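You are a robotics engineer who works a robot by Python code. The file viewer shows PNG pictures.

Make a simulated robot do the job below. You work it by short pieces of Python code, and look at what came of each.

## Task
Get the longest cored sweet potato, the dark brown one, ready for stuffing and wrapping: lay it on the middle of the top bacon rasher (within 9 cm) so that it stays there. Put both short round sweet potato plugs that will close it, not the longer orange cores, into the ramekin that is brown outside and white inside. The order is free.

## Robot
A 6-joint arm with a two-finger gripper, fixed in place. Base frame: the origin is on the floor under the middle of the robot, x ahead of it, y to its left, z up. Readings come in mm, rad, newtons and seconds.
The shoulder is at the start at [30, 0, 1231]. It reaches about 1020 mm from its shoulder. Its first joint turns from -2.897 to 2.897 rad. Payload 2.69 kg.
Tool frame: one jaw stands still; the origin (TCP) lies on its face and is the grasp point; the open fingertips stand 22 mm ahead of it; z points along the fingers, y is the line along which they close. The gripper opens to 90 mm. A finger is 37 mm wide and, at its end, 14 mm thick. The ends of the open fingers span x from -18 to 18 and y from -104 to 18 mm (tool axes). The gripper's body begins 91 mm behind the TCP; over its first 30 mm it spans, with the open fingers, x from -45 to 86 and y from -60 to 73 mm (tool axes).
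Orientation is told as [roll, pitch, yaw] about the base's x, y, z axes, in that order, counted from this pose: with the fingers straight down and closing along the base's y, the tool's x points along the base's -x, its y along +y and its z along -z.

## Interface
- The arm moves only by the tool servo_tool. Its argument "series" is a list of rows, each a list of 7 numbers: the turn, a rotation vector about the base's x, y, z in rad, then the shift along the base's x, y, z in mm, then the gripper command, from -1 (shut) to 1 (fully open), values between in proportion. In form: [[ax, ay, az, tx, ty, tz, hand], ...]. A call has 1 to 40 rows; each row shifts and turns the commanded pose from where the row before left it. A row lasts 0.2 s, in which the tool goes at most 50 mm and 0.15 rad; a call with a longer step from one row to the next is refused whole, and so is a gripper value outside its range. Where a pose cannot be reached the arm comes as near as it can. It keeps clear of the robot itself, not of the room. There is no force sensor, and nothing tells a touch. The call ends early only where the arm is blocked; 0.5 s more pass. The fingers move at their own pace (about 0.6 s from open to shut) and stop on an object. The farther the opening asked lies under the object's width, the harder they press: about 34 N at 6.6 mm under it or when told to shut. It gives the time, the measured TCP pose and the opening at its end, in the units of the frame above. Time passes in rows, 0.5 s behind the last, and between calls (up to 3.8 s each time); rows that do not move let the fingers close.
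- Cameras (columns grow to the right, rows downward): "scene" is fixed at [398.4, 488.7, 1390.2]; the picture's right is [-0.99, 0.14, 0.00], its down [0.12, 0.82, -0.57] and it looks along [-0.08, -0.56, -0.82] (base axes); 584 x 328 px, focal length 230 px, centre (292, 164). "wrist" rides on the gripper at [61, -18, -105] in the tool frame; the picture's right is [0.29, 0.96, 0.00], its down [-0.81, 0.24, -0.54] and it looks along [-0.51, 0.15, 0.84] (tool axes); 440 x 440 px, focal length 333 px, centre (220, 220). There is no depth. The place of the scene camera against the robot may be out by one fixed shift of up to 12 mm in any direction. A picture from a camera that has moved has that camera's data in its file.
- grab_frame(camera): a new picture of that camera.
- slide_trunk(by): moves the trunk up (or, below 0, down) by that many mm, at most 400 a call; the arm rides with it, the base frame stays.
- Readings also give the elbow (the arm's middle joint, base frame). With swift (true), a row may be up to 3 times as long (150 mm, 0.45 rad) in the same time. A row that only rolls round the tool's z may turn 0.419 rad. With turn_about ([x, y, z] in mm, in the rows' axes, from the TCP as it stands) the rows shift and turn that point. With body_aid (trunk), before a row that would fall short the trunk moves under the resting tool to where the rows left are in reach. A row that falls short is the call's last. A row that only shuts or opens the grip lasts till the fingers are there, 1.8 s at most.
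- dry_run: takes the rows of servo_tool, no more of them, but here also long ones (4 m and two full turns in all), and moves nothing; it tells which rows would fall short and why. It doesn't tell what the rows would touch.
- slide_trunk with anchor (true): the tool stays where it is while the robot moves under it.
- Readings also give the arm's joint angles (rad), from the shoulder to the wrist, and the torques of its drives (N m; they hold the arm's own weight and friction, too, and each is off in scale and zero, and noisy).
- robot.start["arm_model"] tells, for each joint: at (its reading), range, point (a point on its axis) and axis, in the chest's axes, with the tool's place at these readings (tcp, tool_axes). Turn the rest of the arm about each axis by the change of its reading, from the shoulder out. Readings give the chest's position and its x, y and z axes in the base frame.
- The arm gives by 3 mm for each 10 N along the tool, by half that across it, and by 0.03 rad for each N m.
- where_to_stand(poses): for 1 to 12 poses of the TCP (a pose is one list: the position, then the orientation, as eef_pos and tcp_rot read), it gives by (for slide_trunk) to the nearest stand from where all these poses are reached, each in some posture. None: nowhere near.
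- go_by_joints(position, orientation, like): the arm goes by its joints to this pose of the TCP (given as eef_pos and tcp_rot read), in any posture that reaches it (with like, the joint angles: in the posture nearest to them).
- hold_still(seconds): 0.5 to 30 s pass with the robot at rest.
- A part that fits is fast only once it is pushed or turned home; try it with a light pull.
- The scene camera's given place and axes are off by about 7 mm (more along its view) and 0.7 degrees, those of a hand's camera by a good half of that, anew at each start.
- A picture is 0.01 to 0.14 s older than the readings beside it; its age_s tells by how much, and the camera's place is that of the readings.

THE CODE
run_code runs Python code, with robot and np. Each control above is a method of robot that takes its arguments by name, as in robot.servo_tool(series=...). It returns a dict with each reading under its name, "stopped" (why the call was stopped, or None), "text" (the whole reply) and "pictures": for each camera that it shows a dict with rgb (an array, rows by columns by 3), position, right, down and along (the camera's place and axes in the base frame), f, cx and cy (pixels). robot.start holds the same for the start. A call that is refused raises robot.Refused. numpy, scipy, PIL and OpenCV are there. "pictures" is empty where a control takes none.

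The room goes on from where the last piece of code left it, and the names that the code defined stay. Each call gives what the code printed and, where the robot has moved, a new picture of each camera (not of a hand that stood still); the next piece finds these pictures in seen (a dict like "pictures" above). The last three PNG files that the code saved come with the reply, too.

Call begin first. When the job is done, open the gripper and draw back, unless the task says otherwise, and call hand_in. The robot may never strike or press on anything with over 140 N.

Request:
begin()

```text
The code runs in /workdir/runs/start0.
time: 0.0
eef_pos: [277.3, 331.3, 1160.7]
tcp_rot: [-0.001, 0.002, 0.003]
width: 89.9
joint angles: [-0.932, 0.171, 0.0, 2.142, 0.0, 0.827, 0.93]
joint torques: [0.53, -13.91, -0.16, -8.73, -0.11, -0.03, 0.26]
elbow: [94.6, 88.2, 1624.0]
trunk travel left (down, up): [-300.0, 240.0]
chest position: [0.8, 1.1, 1230.8]
chest axes: [[1.0, 0.0004, -0.0015], [-0.0004, 1.0, -0.0014], [0.0015, 0.0014, 1.0]]
at 0 s; pictures: scene, wrist
```

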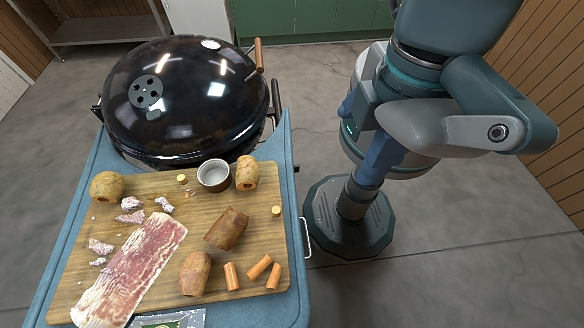

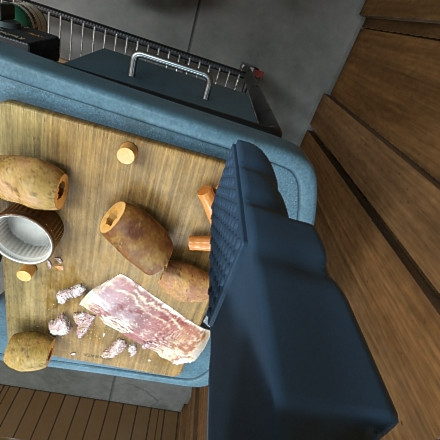

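```python
from PIL import Image
import numpy as np
s=robot.start
print({k:v for k,v in s.items() if k not in('pictures',)})
for c,p in s['pictures'].items():
    print(c,{k:v for k,v in p.items() if k!='rgb'})
im=Image.fromarray(s['pictures']['scene']['rgb'])
im.crop((20,130,330,328)).resize((1550,990),Image.LANCZOS).save('a.png')
Image.fromarray(s['pictures']['wrist']['rgb']).resize((1100,1100),Image.LANCZOS).save('b.png')
```

```text
{'stopped': None, 'text': 'time: 0.0\neef_pos: [277.3, 331.3, 1160.7]\ntcp_rot: [-0.001, 0.002, 0.003]\nwidth: 89.9\njoint angles: [-0.932, 0.171, 0.0, 2.142, 0.0, 0.827, 0.93]\njoint torques: [0.53, -13.91, -0.16, -8.73, -0.11, -0.03, 0.26]\nelbow: [94.6, 88.2, 1624.0]\ntrunk travel left (down, up): [-300.0, 240.0]\nchest position: [0.8, 1.1, 1230.8]\nchest axes: [[1.0, 0.0004, -0.0015], [-0.0004, 1.0, -0.0014], [0.0015, 0.0014, 1.0]]', 'time': 0.0, 'eef_pos': [277.3, 331.3, 1160.7], 'tcp_rot': [-0.001, 0.002, 0.003], 'width': 89.9, 'joint angles': [-0.932, 0.171, 0.0, 2.142, 0.0, 0.827, 0.93], 'joint torques': [0.53, -13.91, -0.16, -8.73, -0.11, -0.03, 0.26], 'elbow': [94.6, 88.2, 1624.0], 'trunk travel left (down, up)': [-300.0, 240.0], 'chest position': [0.8, 1.1, 1230.8], 'chest axes': [[1.0, 0.0004, -0.0015], [-0.0004, 1.0, -0.0014], [0.0015, 0.0014, 1.0]], 'arm_model': {'at': [-0.93113, 0.17191, 0.0, 2.14152, -0.00017, 0.82746, 0.93078], 'range': [[-2.86234, 2.86234], [-1.46608, 2.05949], [0.0, 0.0], [0.03491, 2.56563], [-2.86234, 2.86234], [-2.00713, 2.00713], [-3.00197, 3.00197]], 'point': [[28.5, -1.5, -172.4], [28.2, -1.7, 0.7], [40.4, 14.8, 120.6], [92.3, 84.6, 393.8], [161.0, 177.0, 342.1], [273.2, 327.7, 170.3], [273.3, 327.8, 100.3]], 'axis': [[0.0015, 0.0014, -1.0], [-0.8023, 0.5969, -0.0003], [0.0, 0.0, 0.0], [-0.8023, 0.5969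, -0.0003], [0.4407, 0.592, -0.6748], [-0.8024, 0.5968, -0.0005], [0.0019, 0.0018, -1.0]], 'slides': [False, False, False, False, False, False, False], 'tcp': [273.7, 328.1, -67.7], 'tool_axes': [[-1.0, -0.0005, -0.0019], [-0.0005, 1.0, 0.0018], [0.0019, 0.0018, -1.0]]}}
scene {'position': array([ 398.4,  488.7, 1390.2]), 'right': array([-0.9895,  0.1448,  0.    ]), 'down': array([ 0.1195,  0.8163, -0.5652]), 'along': array([-0.0819, -0.5592, -0.825 ]), 'f': 230.1, 'cx': 292.0, 'cy': 164.0, 'age_s': 0.083}
wrist {'position': array([ 216.2,  312.2, 1266.9]), 'right': array([-0.2896,  0.9571, -0.001 ]), 'down': array([0.8086, 0.2452, 0.5349]), 'along': array([ 0.5122,  0.1541, -0.8449]), 'f': 333.2, 'cx': 220.0, 'cy': 220.0, 'age_s': 0.1}
at 0 s; pictures: a.png, b.png
```

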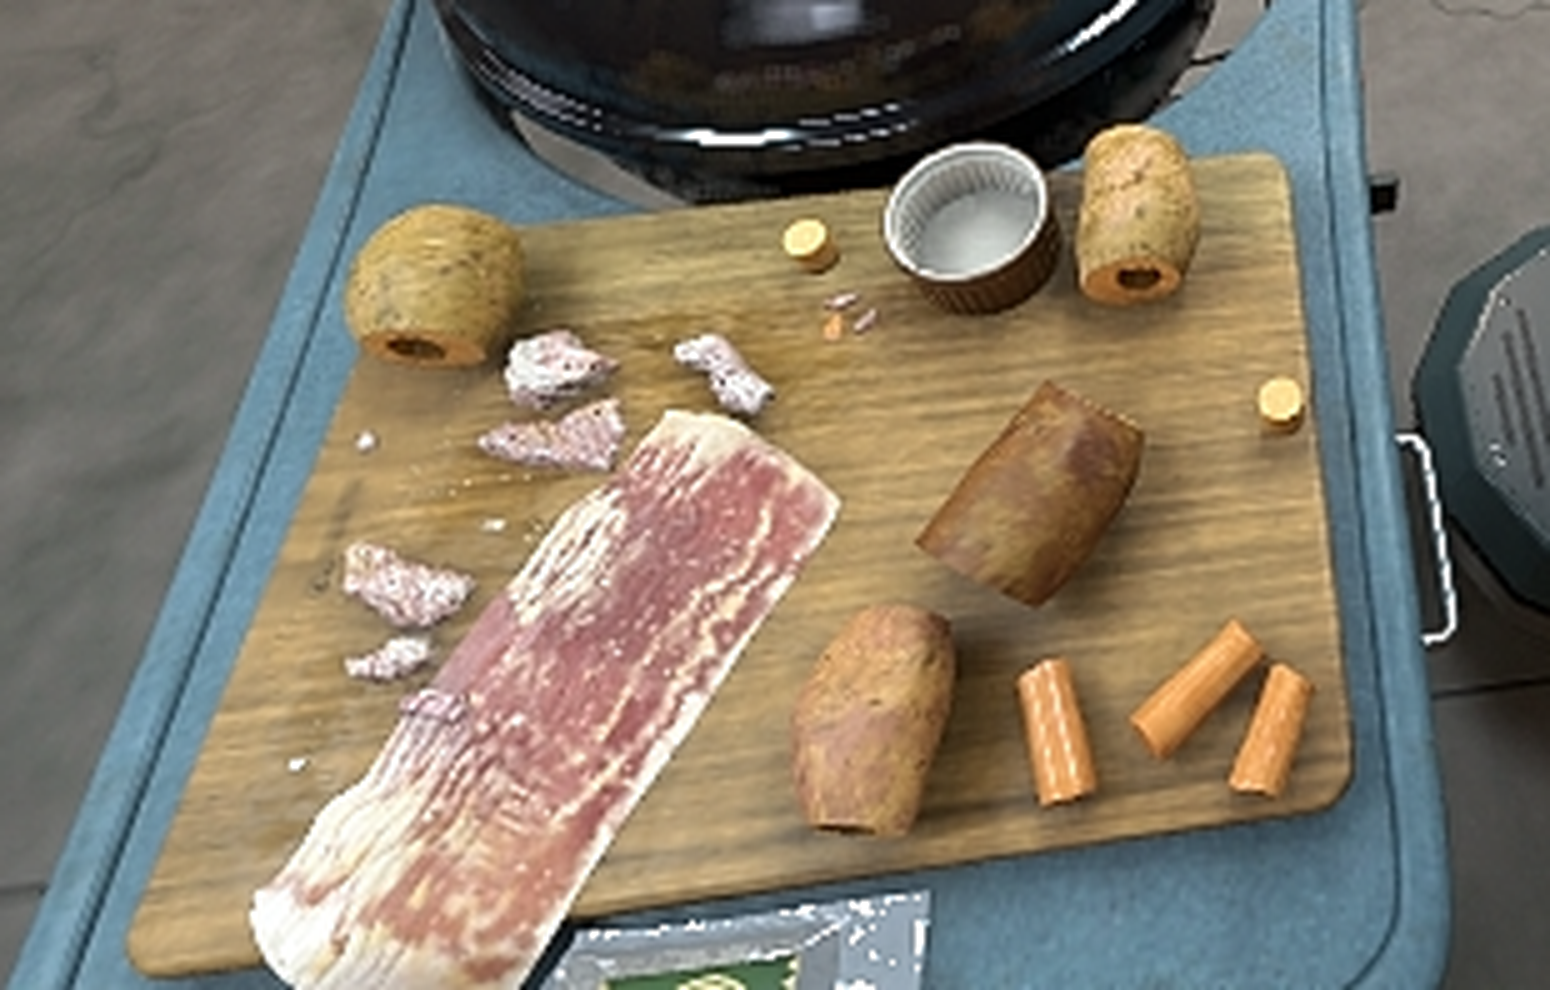

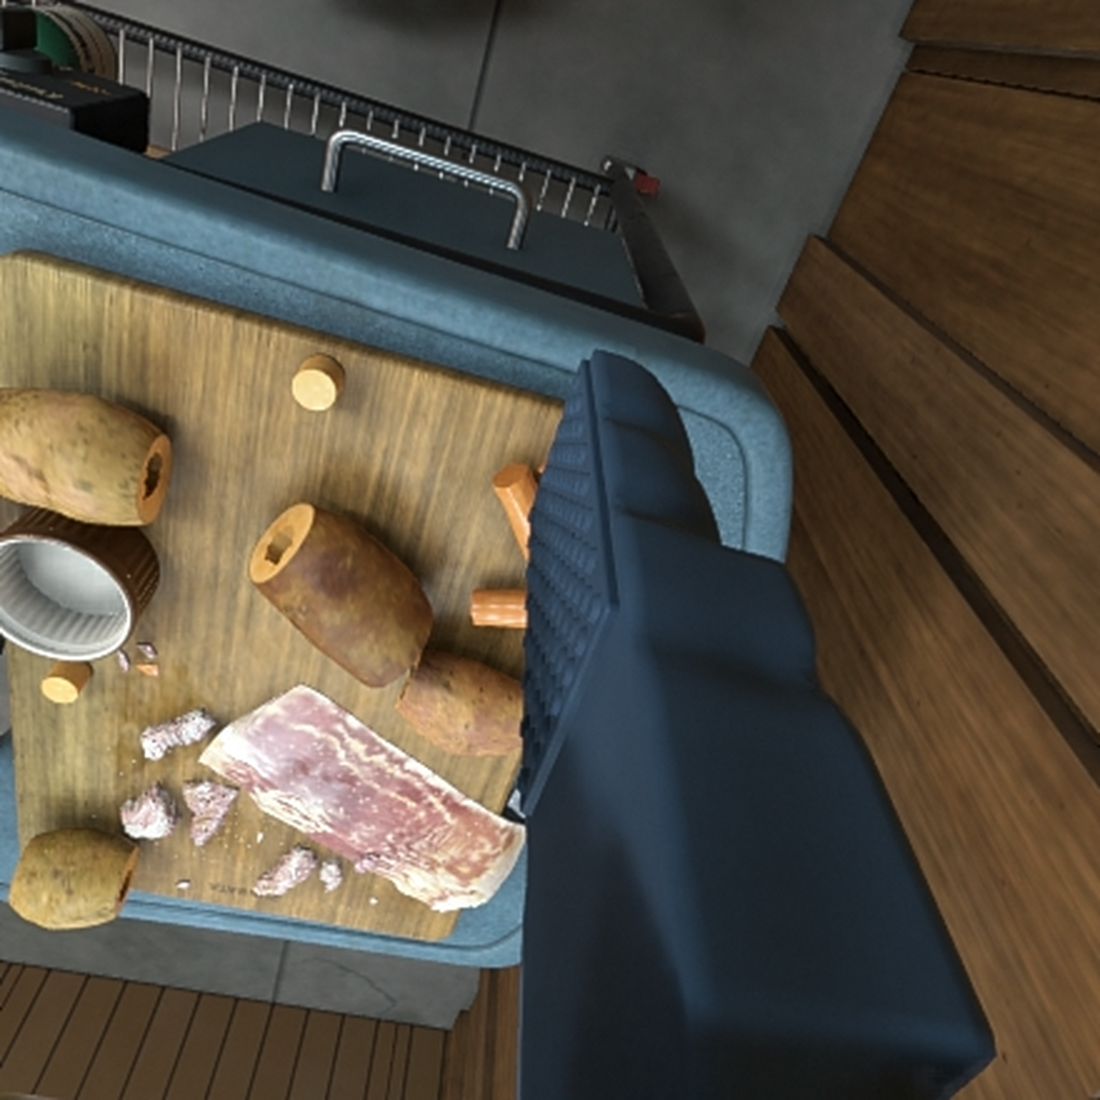

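```python
def ray(p,u,v):
    d=np.array(p['along'])+np.array(p['right'])*(u-p['cx'])/p['f']+np.array(p['down'])*(v-p['cy'])/p['f']
    return np.array(p['position'],float),d/np.linalg.norm(d)
def tri(*obs):
    A=np.zeros((3,3));b=np.zeros(3);R=[]
    for p,u,v in obs:
        o,d=ray(p,u,v);M=np.eye(3)-np.outer(d,d);A+=M;b+=M@o;R.append((o,M))
    x=np.linalg.solve(A,b)
    return x.round(1),[round(float(np.linalg.norm(M@(x-o))),1) for o,M in R]
def onz(p,u,v,z):
    o,d=ray(p,u,v);return (o+d*(z-o[2])/d[2]).round(1)
def proj(p,x):
    r=np.array(x,float)-p['position'];z=r@p['along']
    return np.array([p['cx']+p['f']*(r@p['right'])/z,p['cy']+p['f']*(r@p['down'])/z])
S0=s['pictures']['scene'];W0=s['pictures']['wrist']
def sc(u,v):return (S0,u/5+20,v/5+130)
def wr(u,v):return (W0,u/2.5,v/2.5)
print('plugA',tri(sc(1280,402),wr(315,388)))
print('plugB',tri(sc(806,240),wr(60,688)))
print('bacon corner',tri(sc(840,500),wr(303,686)))
print('bacon corner2',tri(sc(668,412),wr(200,760)))
print('ramekin',tri(sc(965,210),wr(55,597)))
print('potato hole',tri(sc(1135,275),wr(153,478)))
print('boardcorner',tri(sc(1280,160),wr(15,255)))
print('crumb',tri(sc(366,440),wr(183,884)))
print('crumb',tri(sc(297,765),wr(373,901)))
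```

```text
plugA (array([408.2, 244.8, 840.1]), [7.1, 7.1])
plugB (array([651.3, 120.9, 857.9]), [7.7, 7.7])
bacon corner (array([624.4, 265.8, 839.1]), [5.0, 5.0])
bacon corner2 (array([717. , 204.9, 837.9]), [5.8, 5.8])
ramekin (array([560.9, 127.3, 876.3]), [7.0, 7.0])
potato hole (array([475.1, 172.2, 862.4]), [7.0, 7.0])
boardcorner (array([390.4,  82.6, 821.9]), [5.7, 5.7])
crumb (array([859.7, 202.4, 842.9]), [4.5, 4.5])
crumb (array([840.8, 352.2, 841. ]), [3.8, 3.8])
at 0 s; pictures: none, as the robot has not moved
```

```python
from scipy.spatial.transform import Rotation as Rot
R0=np.diag([-1.,1,-1])
last=s
grip=1.0
def Rof(r): return Rot.from_euler('xyz',r).as_matrix()
def rows_to(p0,r0,p,r,g,step=40,astep=0.12):
    dp=np.array(p,float)-np.array(p0,float)
    rv=Rot.from_matrix(Rof(r)@Rof(r0).T).as_rotvec()
    n=int(max(1,np.ceil(np.linalg.norm(dp)/step),np.ceil(np.linalg.norm(rv)/astep)))
    return [list(rv/n)+list(dp/n)+[g]]*n
def show(r):
    print('t',r['time'],'pos',r['eef_pos'],'rot',r['tcp_rot'],'w',r['width'],'stop',r['stopped'],'q',r['joint angles'],'tq',r['joint torques'])
def go(p,r=None,g=None,step=40,astep=0.12,pad=0,quiet=False):
    global last,grip
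    if g is not None: grip=g
    if r is None: r=last['tcp_rot']
    rows=rows_to(last['eef_pos'],last['tcp_rot'],p,r,grip,step,astep)+[[0,0,0,0,0,0,grip]]*pad
    while rows:
        last=robot.servo_tool(series=[[float(x) for x in a] for a in rows[:40]]);rows=rows[40:]
        if last['stopped']: print(last['text']);break
    if not quiet: show(last)
    return last
def snap(c='wrist'):
    return robot.grab_frame(camera=c)['pictures'][c]
def save(p,name,k=2.5,box=None):
    im=Image.fromarray(p['rgb'])
    if box: im=im.crop(box)
    im.resize((int(im.width*k),int(im.height*k)),Image.LANCZOS).save(name)
print(robot.dry_run(series=[[0,0,0,100,-60,-100,1],[0,0,0,150,0,0,1]])['text'])
go([370,260,1060],[0,0,0]);W1=snap();save(W1,'a.png')
go([530,280,1060],[0,0,0]);W2=snap();save(W2,'b.png')
print(last['text'])
```

```text
every row is in reach
t 6.5 pos [369.6, 259.7, 1060.4] rot [-0.001, 0.002, 0.003] w 89.9 stop None q [-0.654, 0.382, 0.0, 2.183, -0.002, 0.576, 0.654] tq [0.8, -18.13, -0.13, -7.22, -0.11, 0.05, 0.17]
t 9.3 pos [530.4, 279.3, 1060.9] rot [0.004, -0.001, -0.007] w 89.9 stop None q [-0.508, 0.637, 0.0, 1.705, 0.003, 0.794, 0.513] tq [0.51, -24.44, 0.09, -8.58, -0.21, -0.05, 0.32]
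time: 9.3
eef_pos: [530.4, 279.3, 1060.9]
tcp_rot: [0.004, -0.001, -0.007]
width: 89.9
joint angles: [-0.508, 0.637, 0.0, 1.705, 0.003, 0.794, 0.513]
joint torques: [0.51, -24.44, 0.09, -8.58, -0.21, -0.05, 0.32]
elbow: [262.4, 132.4, 1531.2]
joints allow a turn about the tool's z of: [2.443, -3.491]
trunk travel left (down, up): [-300.0, 240.0]
chest position: [3.3, 3.1, 1231.0]
chest axes: [[1.0, 0.0, -0.0027], [0.0, 1.0, -0.0014], [0.0027, 0.0014, 1.0]]
at 10 s; pictures: scene, wrist, a.png, b.png
```

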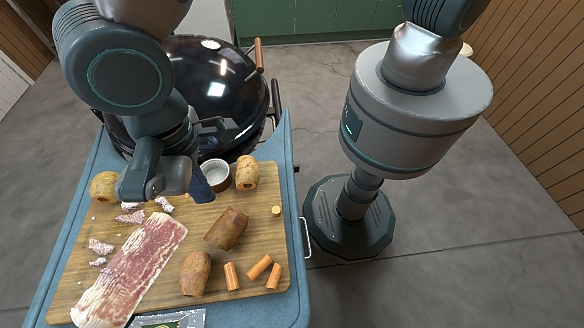

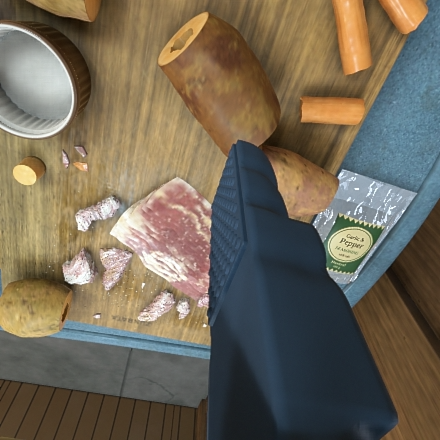

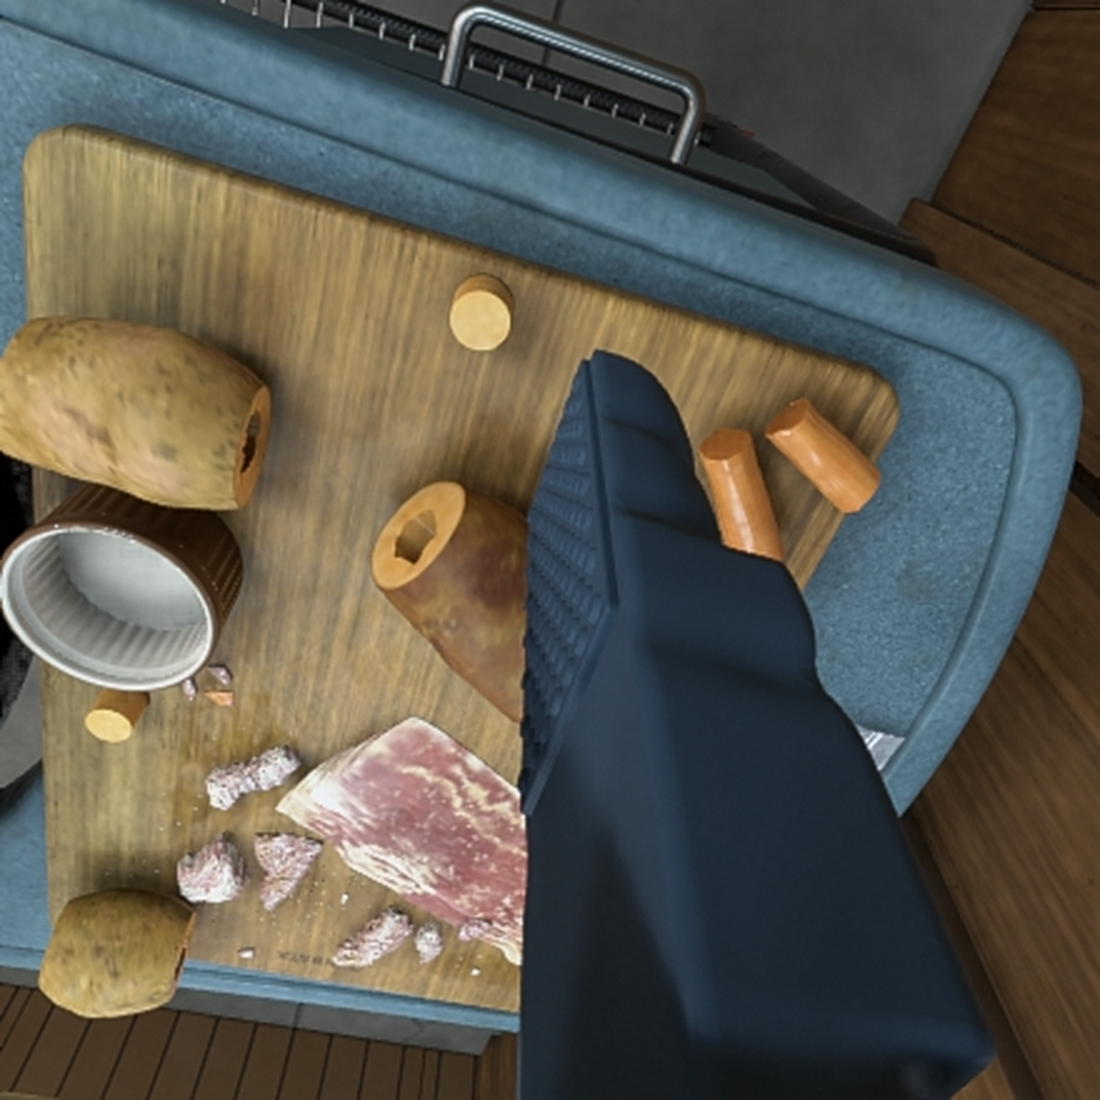

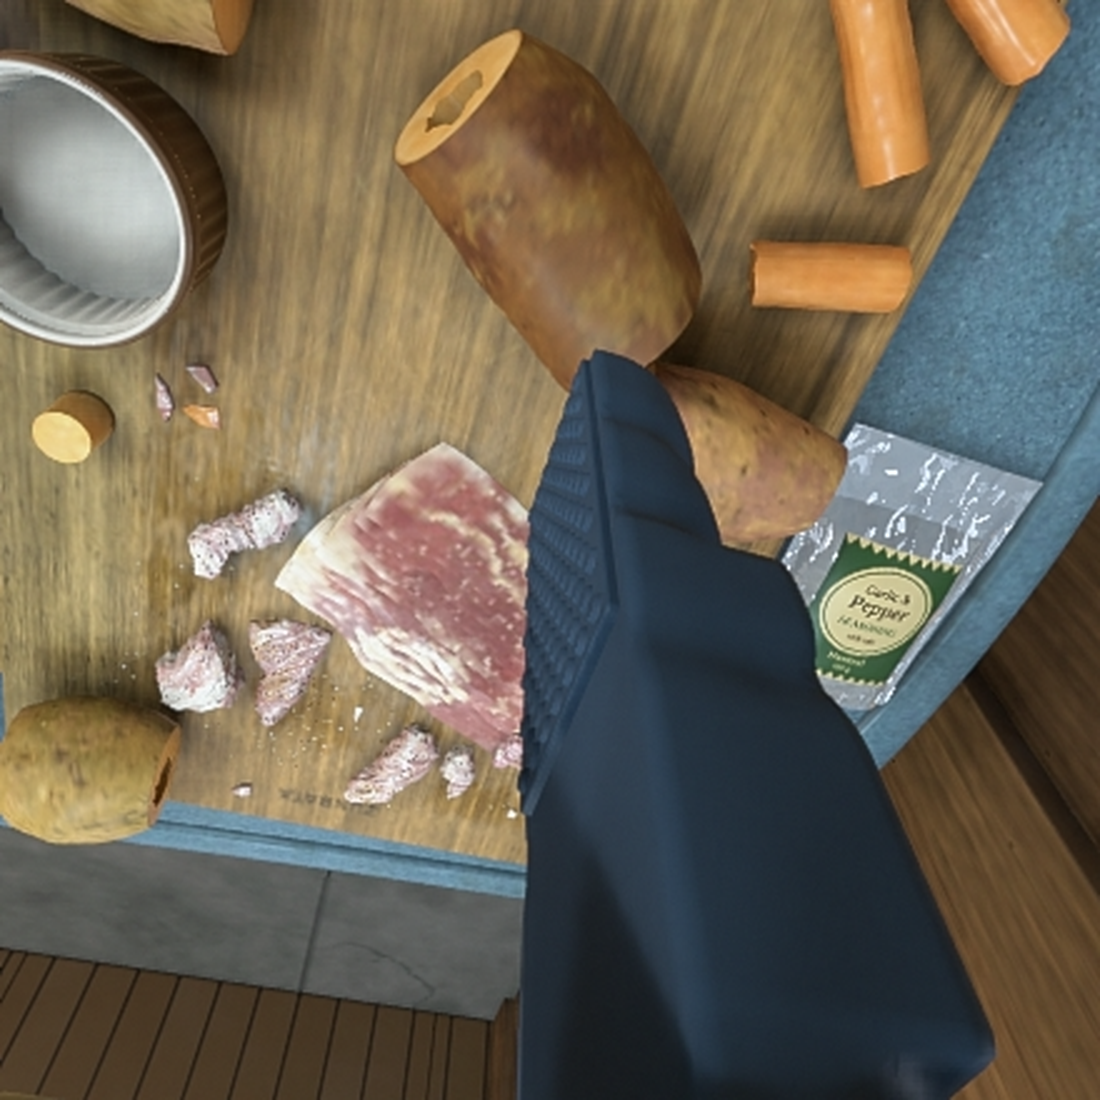

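```python
def w(p,u,v,k=2.5):return (p,u/k,v/k)
print('plugA',tri(w(W0,315,388),w(W1,480,320)))
print('plugB',tri(w(W0,60,688),w(W1,109,725),w(W2,62,437)))
print('bacon corner',tri(w(W0,303,686),w(W1,413,717),w(W2,443,443)))
print('bacon corner2',tri(w(W0,200,760),w(W1,276,806),w(W2,275,582)))
print('crumb',tri(w(W0,183,884),w(W1,246,953),w(W2,242,790)))
print('crumb',tri(w(W0,373,901),w(W1,475,971),w(W2,511,814)))
print('crumb',tri(w(W0,259,837),w(W1,344,899),w(W2,358,713)))
print('hole',tri(w(W0,280,545),w(W1,416,537),w(W2,457,100)))
st={}
def view(name,p,r):
    go(p,r,pad=2);P=snap();P['eef']=last['eef_pos'];P['rot']=last['tcp_rot'];st[name]=P;save(P,name+'.png');return P
W3=view('W3',[600,400,1060],[0,0,0])
W4=view('W4',[600,330,1060],[0,0,-1.2])
W5=view('W5',[480,290,1060],[0,0,-1.2])
```

```text
plugA (array([403.4, 242.6, 861.2]), [0.6, 0.6])
plugB (array([663. , 111.5, 853.8]), [0.8, 1.3, 0.7])
bacon corner (array([631.5, 261.2, 835.1]), [0.7, 0.7, 0.0])
bacon corner2 (array([730.3, 198.2, 830.2]), [1.1, 1.2, 0.1])
crumb (array([885.5, 195.8, 829.5]), [1.1, 1.1, 0.6])
crumb (array([859.2, 351.6, 831.2]), [1.4, 1.4, 1.3])
crumb (array([802.2, 250.7, 832.9]), [1.5, 1.1, 0.9])
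hole (array([497.2, 239.5, 870.3]), [1.0, 0.5, 0.7])
t 15.6 pos [599.7, 399.3, 1060.3] rot [-0.006, -0.003, 0.001] w 89.9 stop None q [-0.614, 0.911, 0.0, 1.166, -0.009, 1.061, 0.618] tq [0.88, -30.08, -0.17, -9.9, -0.01, 0.02, 0.21]
t 20.3 pos [599.4, 331.3, 1060.6] rot [0.002, 0.001, -1.204] w 89.9 stop None q [-0.529, 0.815, 0.0, 1.358, 0.0, 0.963, 1.731] tq [1.12, -29.93, -0.09, -9.2, -0.18, -0.05, 0.3]
t 23.0 pos [477.9, 291.0, 1060.4] rot [0.002, 0.0, -1.193] w 89.9 stop None q [-0.576, 0.567, 0.0, 1.845, -0.002, 0.724, 1.77] tq [0.69, -23.06, 0.06, -7.5, -0.19, 0.13, 0.1]
at 24 s; pictures: scene, wrist, W3.png, W4.png, W5.png
```

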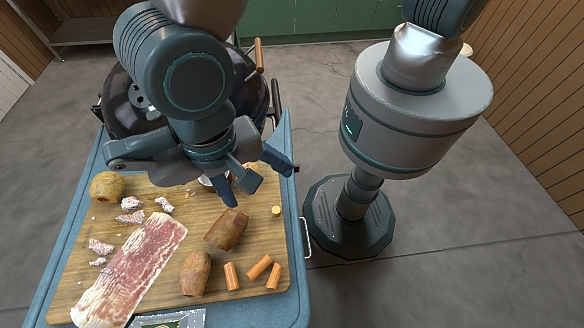

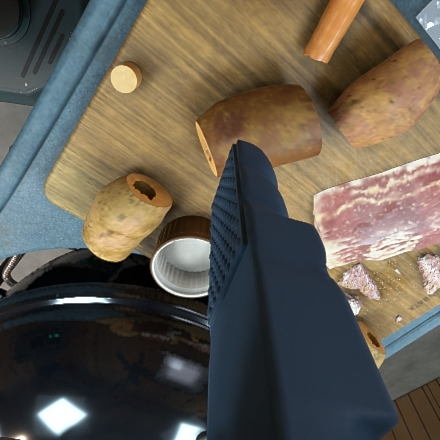

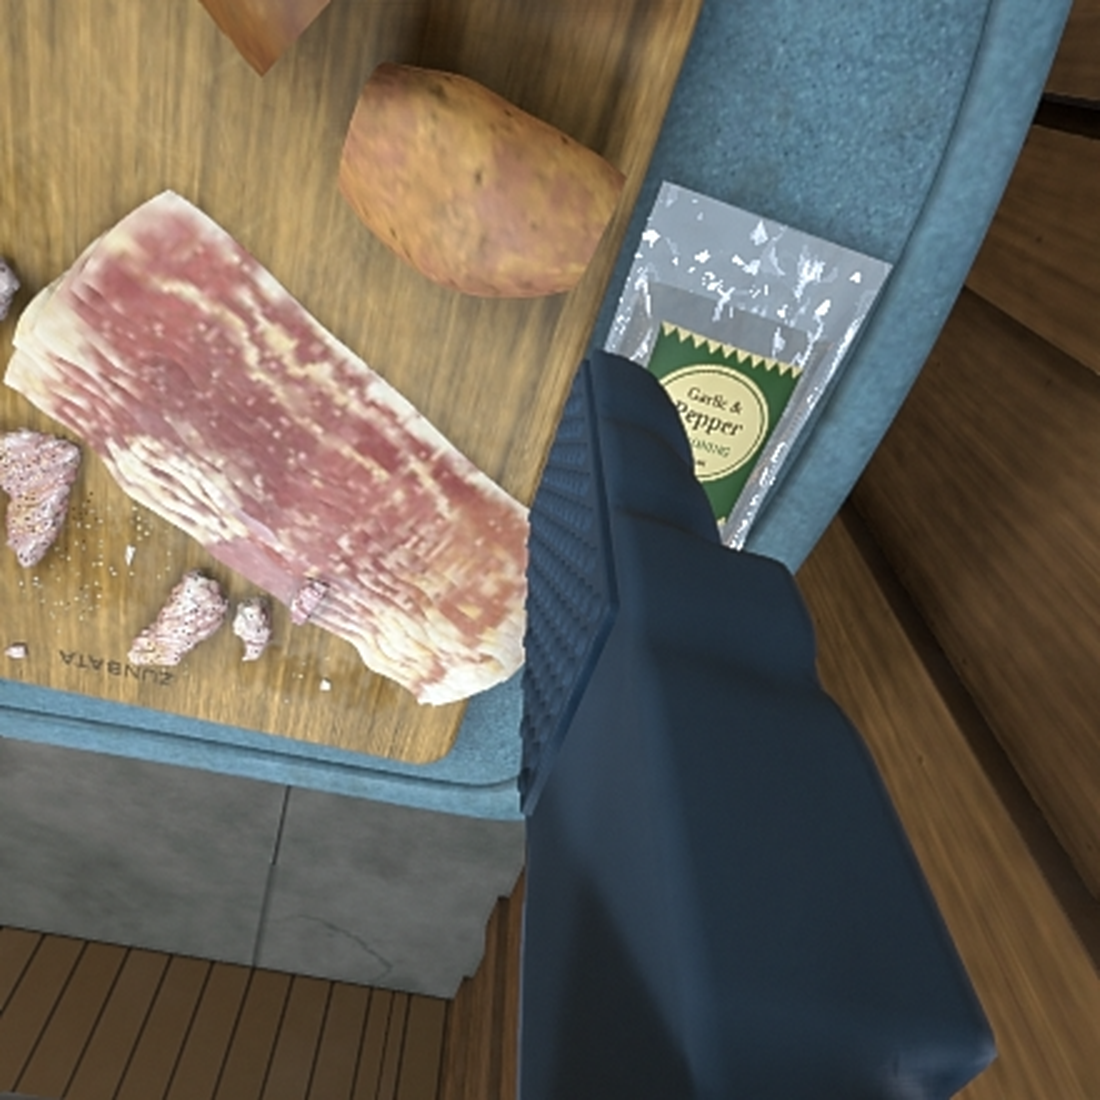

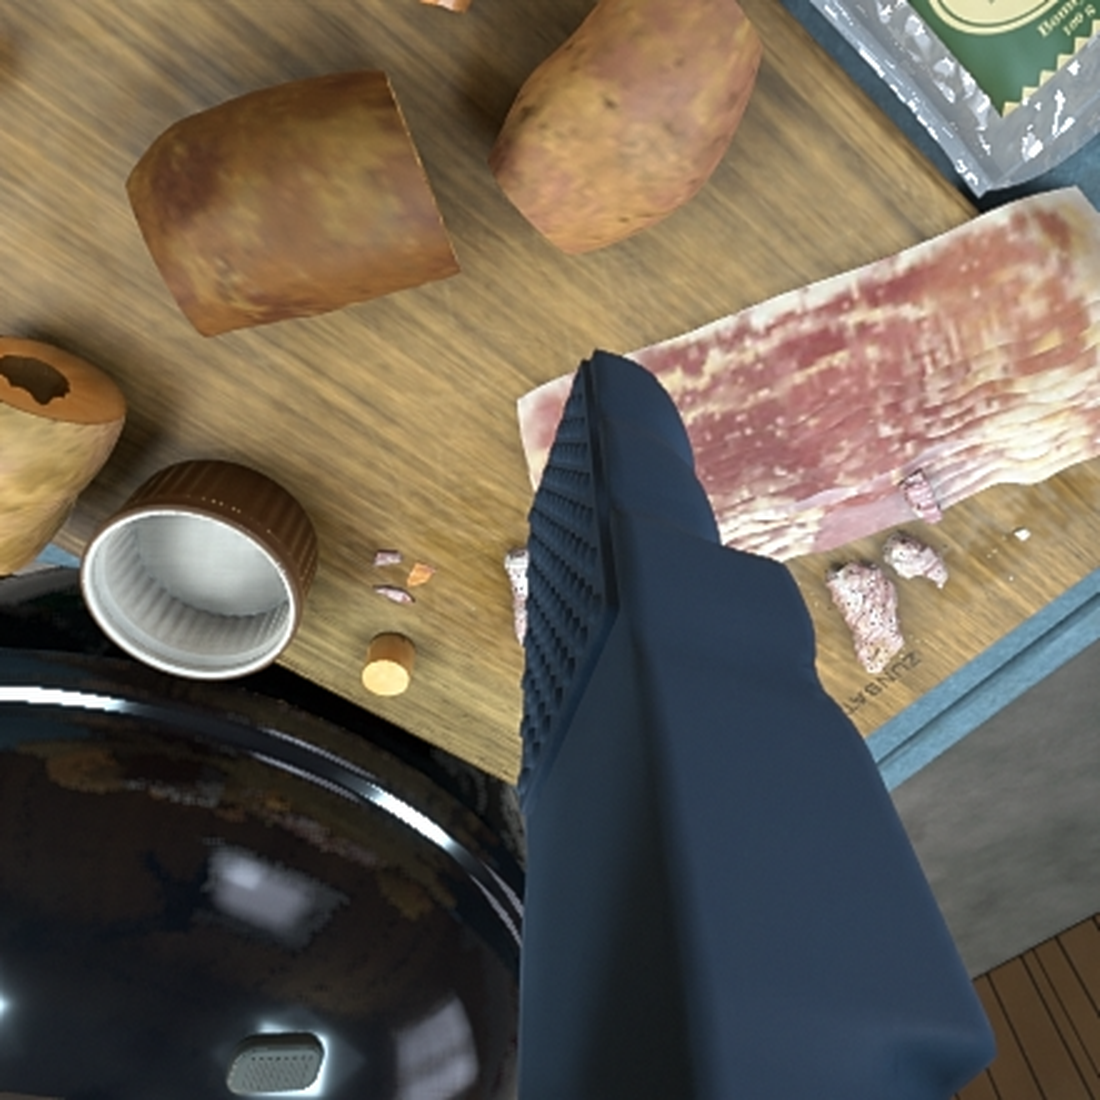

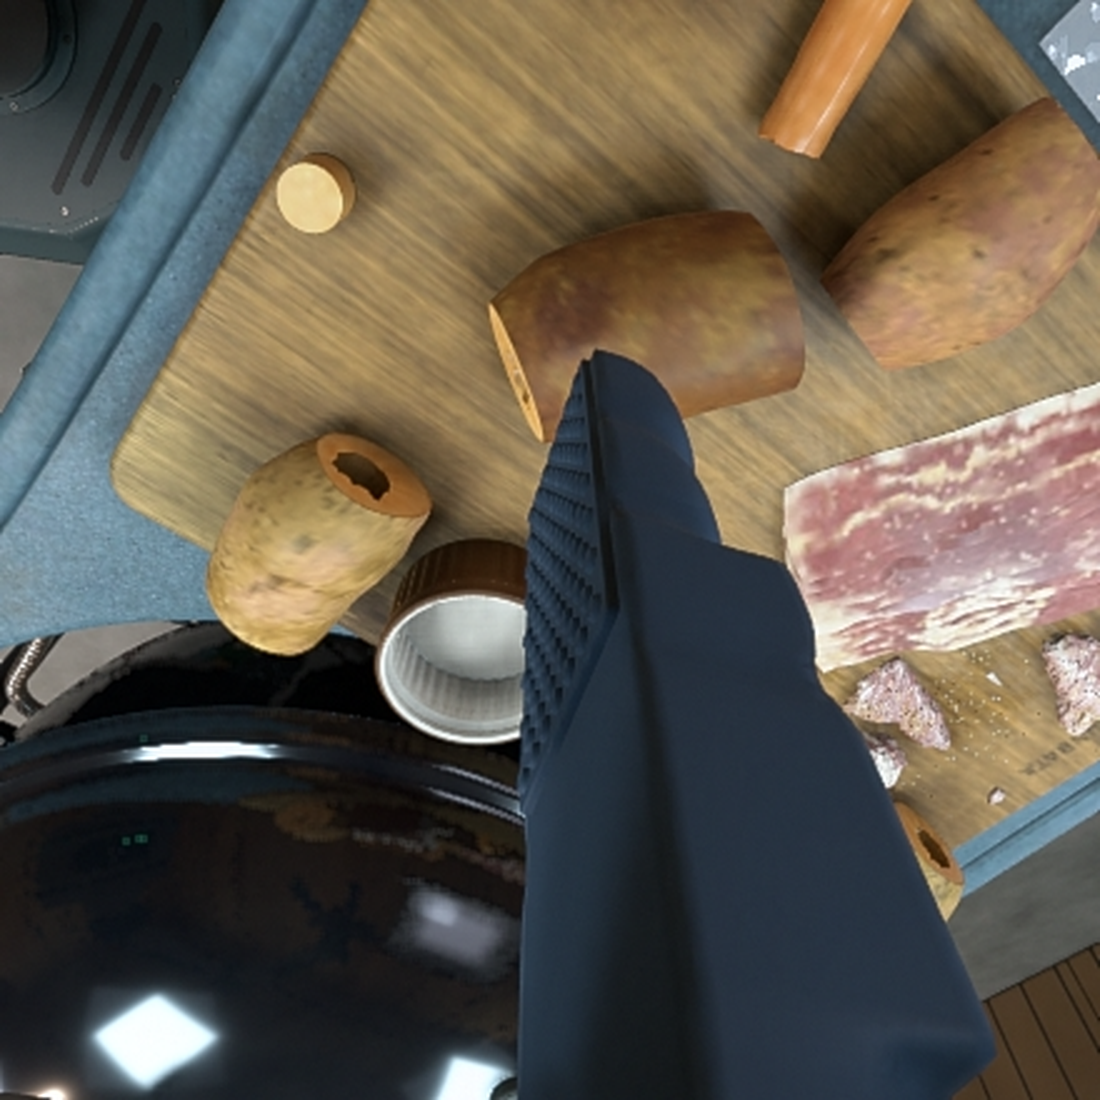

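```python
from scipy.optimize import least_squares
V=dict(W0=W0,W1=W1,W2=W2,W3=W3,W4=W4,W5=W5)
F={
'plugA':dict(W0=(315,388),W1=(480,320),W5=(309,198)),
'plugB':dict(W0=(60,688),W1=(109,725),W2=(62,437),W4=(385,677)),
'bc':dict(W0=(303,686),W1=(413,717),W2=(443,443),W3=(168,190),W4=(517,401),W5=(785,488)),
'c1':dict(W0=(183,884),W1=(246,953),W2=(242,790),W3=(16,651),W5=(996,796)),
'c2':dict(W0=(373,901),W1=(475,971),W2=(511,814),W3=(325,684),W4=(1022,534)),
'c3':dict(W0=(259,837),W1=(344,899),W2=(358,713),W3=(130,553),W5=(994,678)),
'holeL':dict(W0=(153,478),W1=(251,443),W4=(33,378),W5=(360,475)),
'pack':dict(W2=(856,423),W3=(664,181),W5=(1040,43)),
'onion':dict(W1=(218,675),W2=(202,377),W4=(387,557)),
'holeD':dict(W0=(280,545),W1=(416,537),W2=(457,100)),
}
def corr(p,c):
    B=np.array([p['right'],p['down'],p['along']]).T
    B2=B@Rot.from_rotvec(c[:3]).as_matrix()
    q=dict(p);q['right'],q['down'],q['along']=B2.T;q['position']=np.array(p['position'])+B@c[3:6]
    return q
def fit():
    names=list(F)
    x0=np.concatenate([np.zeros(6)]+[tri(*[w(V[k],*uv) for k,uv in F[n].items()])[0] for n in names])
    def res(x):
        r=[]
        C={k:corr(p,x[:6]) for k,p in V.items()}
        for i,n in enumerate(names):
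            for k,uv in F[n].items():
                r+=list((proj(C[k],x[6+3*i:9+3*i])-np.array(uv)/2.5)/0.7)
        r+=list(x[:3]/0.005)+list(x[3:6]/3)
        return np.array(r)
    o=least_squares(res,x0,x_scale=np.r_[[.001]*3,np.ones(len(x0)-3)])
    print('rms0',np.sqrt(np.mean(res(x0)**2)),'rms',np.sqrt(np.mean(o.fun**2)),o.x[:6].round(4))
    cov=np.linalg.inv(o.jac.T@o.jac);sd=np.sqrt(np.diag(cov));print(sd[:6])
    for i,n in enumerate(names):print(n,o.x[6+3*i:9+3*i].round(1),sd[6+3*i:9+3*i].round(1),x0[6+3*i:9+3*i])
    return o.x[:6]
cal=fit()
```

```text
rms0 2.579872139643072 rms 0.6893005857871314 [-5.8000e-03  2.4000e-03  7.0000e-04 -2.7400e-01  3.7718e+00  2.3837e+00]
[1.95480625e-03 1.50852175e-03 1.42697104e-03 7.53597234e-01
 1.71989496e+00 2.55218262e+00]
plugA [410.4 245.  859.4] [0.5 0.5 3.4] [406.4 243.6 851.6]
plugB [665.7 115.8 858.6] [1.1 0.9 3.4] [664.5 111.3 851.1]
bc [634.2 263.8 840.4] [0.6 0.5 3.2] [631.4 262.8 834.5]
c1 [881.5 200.1 838.5] [2.6 1.1 3.7] [880.9 197.5 832.5]
c2 [859.6 353.5 837.6] [2.3 0.7 3.8] [861.4 352.7 829. ]
c3 [802.8 254.  839.1] [2.  0.8 3.6] [801.1 252.  833.6]
holeL [479.6 171.3 871. ] [0.5 0.5 3.2] [475.4 169.9 865.7]
pack [580.6 437.  827.9] [0.8 0.7 3.7] [575.1 436.9 827.4]
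onion [633.9 162.1 839.1] [0.9 0.8 3.4] [632.  159.  831.1]
holeD [503.1 242.1 870.9] [0.7 0.5 3.4] [497.2 239.5 870.3]
at 24 s; pictures: none, as the robot has not moved
```

```python
C={k:corr(p,cal) for k,p in V.items()}
def cw(k,u,v):return (C[k],u/2.5,v/2.5)
# ramekin rim (outer white edge) points
rim={'W1':[(2,590),(75,523),(150,552),(212,630),(200,672),(135,690),(50,657)],
'W2':[(20,58),(100,92),(170,175),(190,250),(160,320),(90,345),(10,322)],
'W4':[(83,580),(110,527),(175,508),(250,533),(298,600),(280,655),(215,678),(125,650)],
'W5':[(378,665),(410,610),(470,594),(520,603),(490,744),(420,722)]}
def res(x):
    r=[]
    for k,pts in rim.items():
        for uv in pts:
            q=onz(*cw(k,*uv),x[2]);o,d=ray(*cw(k,*uv));q=o+d*(x[2]-o[2])/d[2]
            r.append(np.hypot(q[0]-x[0],q[1]-x[1])-x[3])
    return r
o=least_squares(res,[565,125,885,40]);print('ramekin',o.x.round(1),np.round(o.fun,1))
# potato
for k,pts in dict(W4=[(126,186),(205,335),(387,72),(459,271),(290,85),(330,306)],W5=[(490,303),(543,441),(750,213),(802,382),(640,222)],W2=[(520,31),(399,165),(700,290),(568,390),(620,130),(480,280)]).items():
    print(k,[list(onz(*cw(k,*uv),870)[:2]) for uv in pts])
for k,pts in dict(W3=[(168,190),(5,380),(425,703),(522,660),(528,510),(300,598),(340,340)],W4=[(1075,187),(980,213)]).items():
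    print('bacon',k,[list(onz(*cw(k,*uv),841)[:2]) for uv in pts])
# top-down ortho mosaics
import cv2
def ortho(p,z,x0=350,x1=950,y0=0,y1=520,k=2):
    # picture: right=+x, up=+y
    xs,ys=np.meshgrid(np.arange(x0,x1,1/k),np.arange(y1,y0,-1/k))
    r=np.stack([xs,ys,np.full_like(xs,z)],-1)-p['position'];d=r@p['along']
    u=p['cx']+p['f']*(r@p['right'])/d-.5;v=p['cy']+p['f']*(r@p['down'])/d-.5
    im=cv2.remap(np.ascontiguousarray(p['rgb']),u.astype('f4'),v.astype('f4'),cv2.INTER_CUBIC)
    for x in range(int(np.ceil(x0/50)*50),int(x1),50):
        cv2.line(im,(int((x-x0)*k),0),(int((x-x0)*k),im.shape[0]),(0,255,255),1);cv2.putText(im,str(x),(int((x-x0)*k)+2,12),0,.45,(255,255,0),1)
    for y in range(int(np.ceil(y0/50)*50),int(y1),50):
        cv2.line(im,(0,int((y1-y)*k)),(im.shape[1],int((y1-y)*k)),(0,255,255),1);cv2.putText(im,str(y),(2,int((y1-y)*k)-2),0,.45,(255,255,0),1)
    return Image.fromarray(im)
ortho(C['W3'],841).save('a.png');ortho(C['W4'],870).save('b.png');ortho(S0,841).save('c.png')
```

```text
ramekin [569.9 125.2 883.4  43.3] [-1.6  1.7 -2.3  0.1  1.9 -1.  -4.3  0.  -0.3 -0.5  0.4  0.3  0.  -0.1
  0.8 -1.  -0.3  0.1  0.5  1.   1.5  2.8  0.6  0.6 -0.3 -0.3  1.6 -2.1]
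W4 [[np.float64(480.8), np.float64(255.3)], [np.float64(523.3), np.float64(224.9)], [np.float64(531.4), np.float64(336.1)], [np.float64(583.1), np.float64(300.1)], [np.float64(509.4), np.float64(314.5)], [np.float64(553.8), np.float64(261.9)]]
W5 [[np.float64(479.0), np.float64(257.4)], [np.float64(526.8), np.float64(226.9)], [np.float64(529.3), np.float64(335.7)], [np.float64(587.8), np.float64(306.0)], [np.float64(502.4), np.float64(310.7)]]
W2 [[np.float64(479.9), np.float64(256.5)], [np.float64(526.9), np.float64(228.3)], [np.float64(537.0), np.float64(337.9)], [np.float64(585.9), np.float64(304.1)], [np.float64(496.9), np.float64(294.3)], [np.float64(555.4), np.float64(262.5)]]
bacon W3 [[np.float64(633.6), np.float64(264.0)], [np.float64(727.5), np.float64(203.6)], [np.float64(852.5), np.float64(405.9)], [np.float64(809.4), np.float64(446.6)], [np.float64(724.3), np.float64(425.5)], [np.float64(803.2), np.float64(334.0)], [np.float64(671.0), np.float64(332.5)]]
bacon W4 [[np.float64(745.1), np.float64(454.6)], [np.float64(725.3), np.float64(427.9)]]
at 24 s; pictures: a.png, b.png, c.png
```

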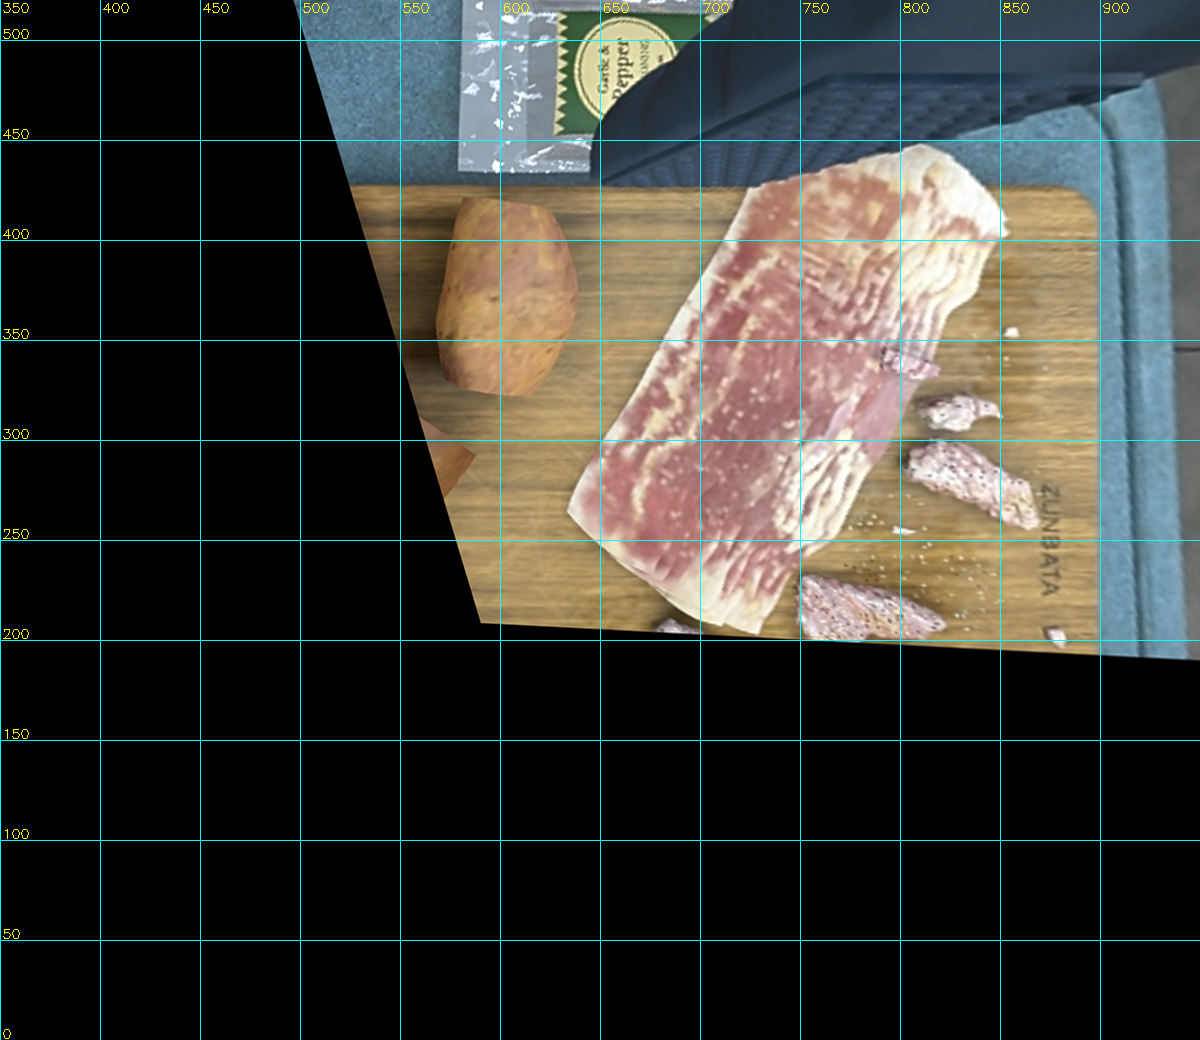

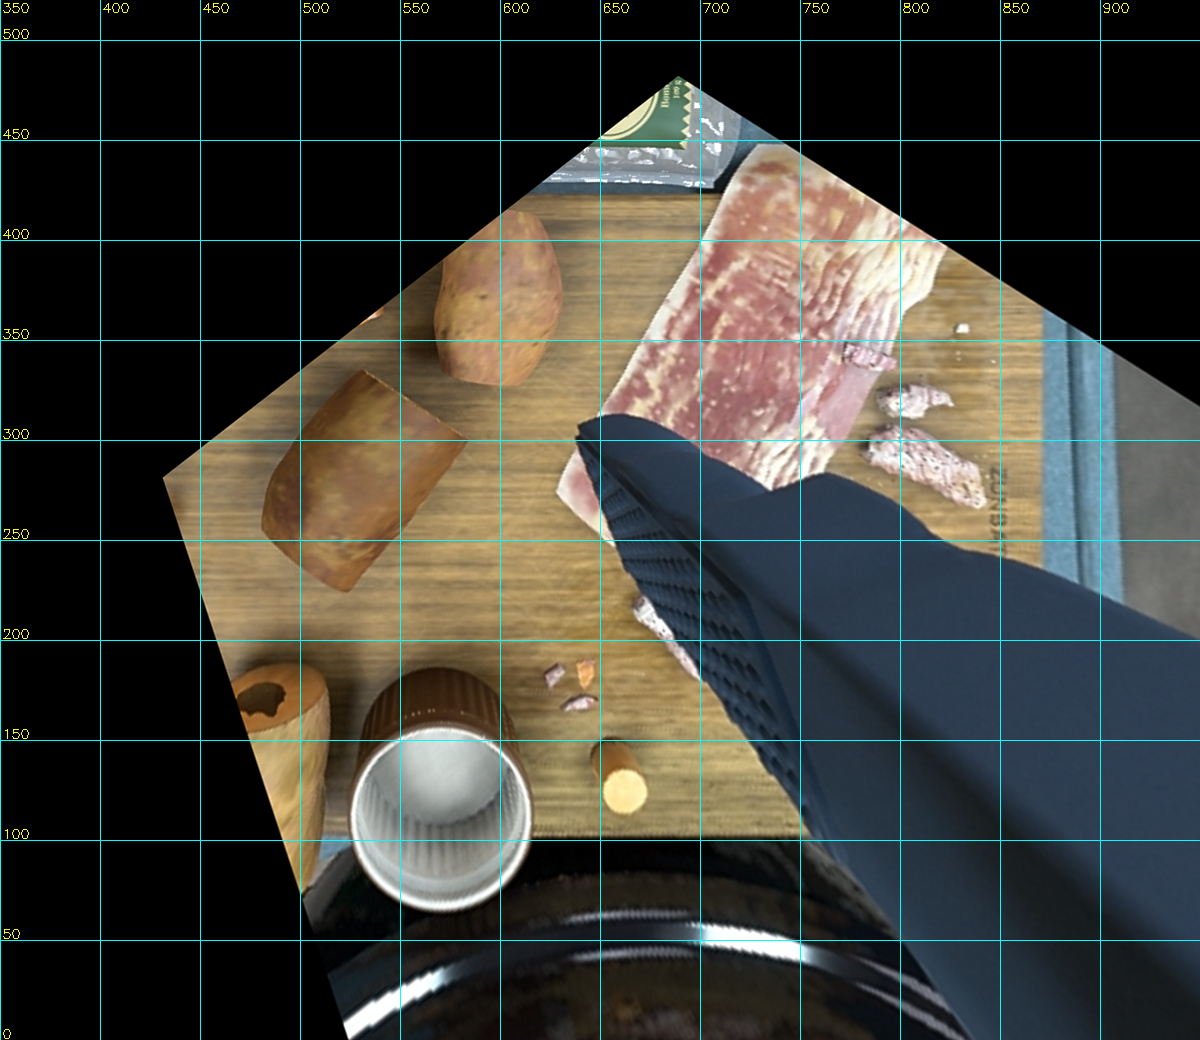

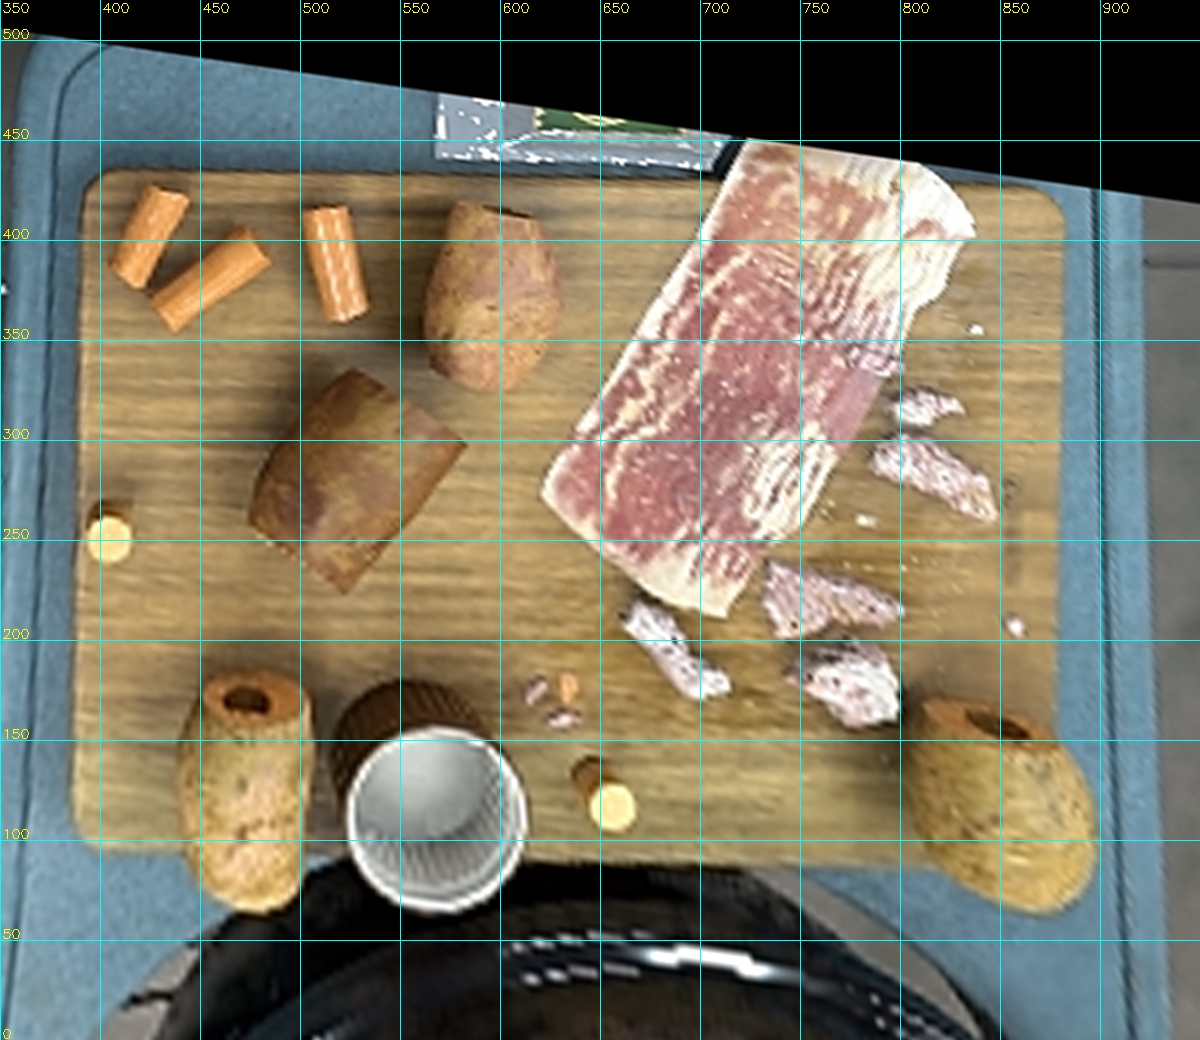

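```python
go([430,230,1040],[0,0,-1.5708],pad=1)
ims=[]
wr_=[]
for g in [1,0.5,0,-0.5,-1]:
    last=robot.servo_tool(series=[[0,0,0,0,0,0,g]]);grip=g
    P=snap('scene');print(g,last['width'])
    ims.append(np.array(Image.fromarray(P['rgb']).crop((200,80,360,240)).resize((480,480),Image.LANCZOS)))
    wr_.append(snap()['rgb'])
Image.fromarray(np.vstack([np.hstack(ims[:3]),np.hstack(ims[3:]+[ims[0]*0])])).save('a.png')
Image.fromarray(np.vstack([np.hstack(wr_[:3]),np.hstack(wr_[3:]+[wr_[0]*0])])).save('b.png')
```

```text
t 29.1 pos [431.3, 228.7, 1039.0] rot [0.003, 0.003, -1.569] w 89.9 stop None q [-0.518, 0.48, 0.0, 2.093, 0.0, 0.562, 2.087] tq [0.93, -20.44, -0.52, -6.84, -0.19, 0.06, 0.24]
1 89.9
0.5 68.1
0 45.1
-0.5 22.8
-1 0.0
at 37 s; pictures: scene, wrist, a.png, b.png
```

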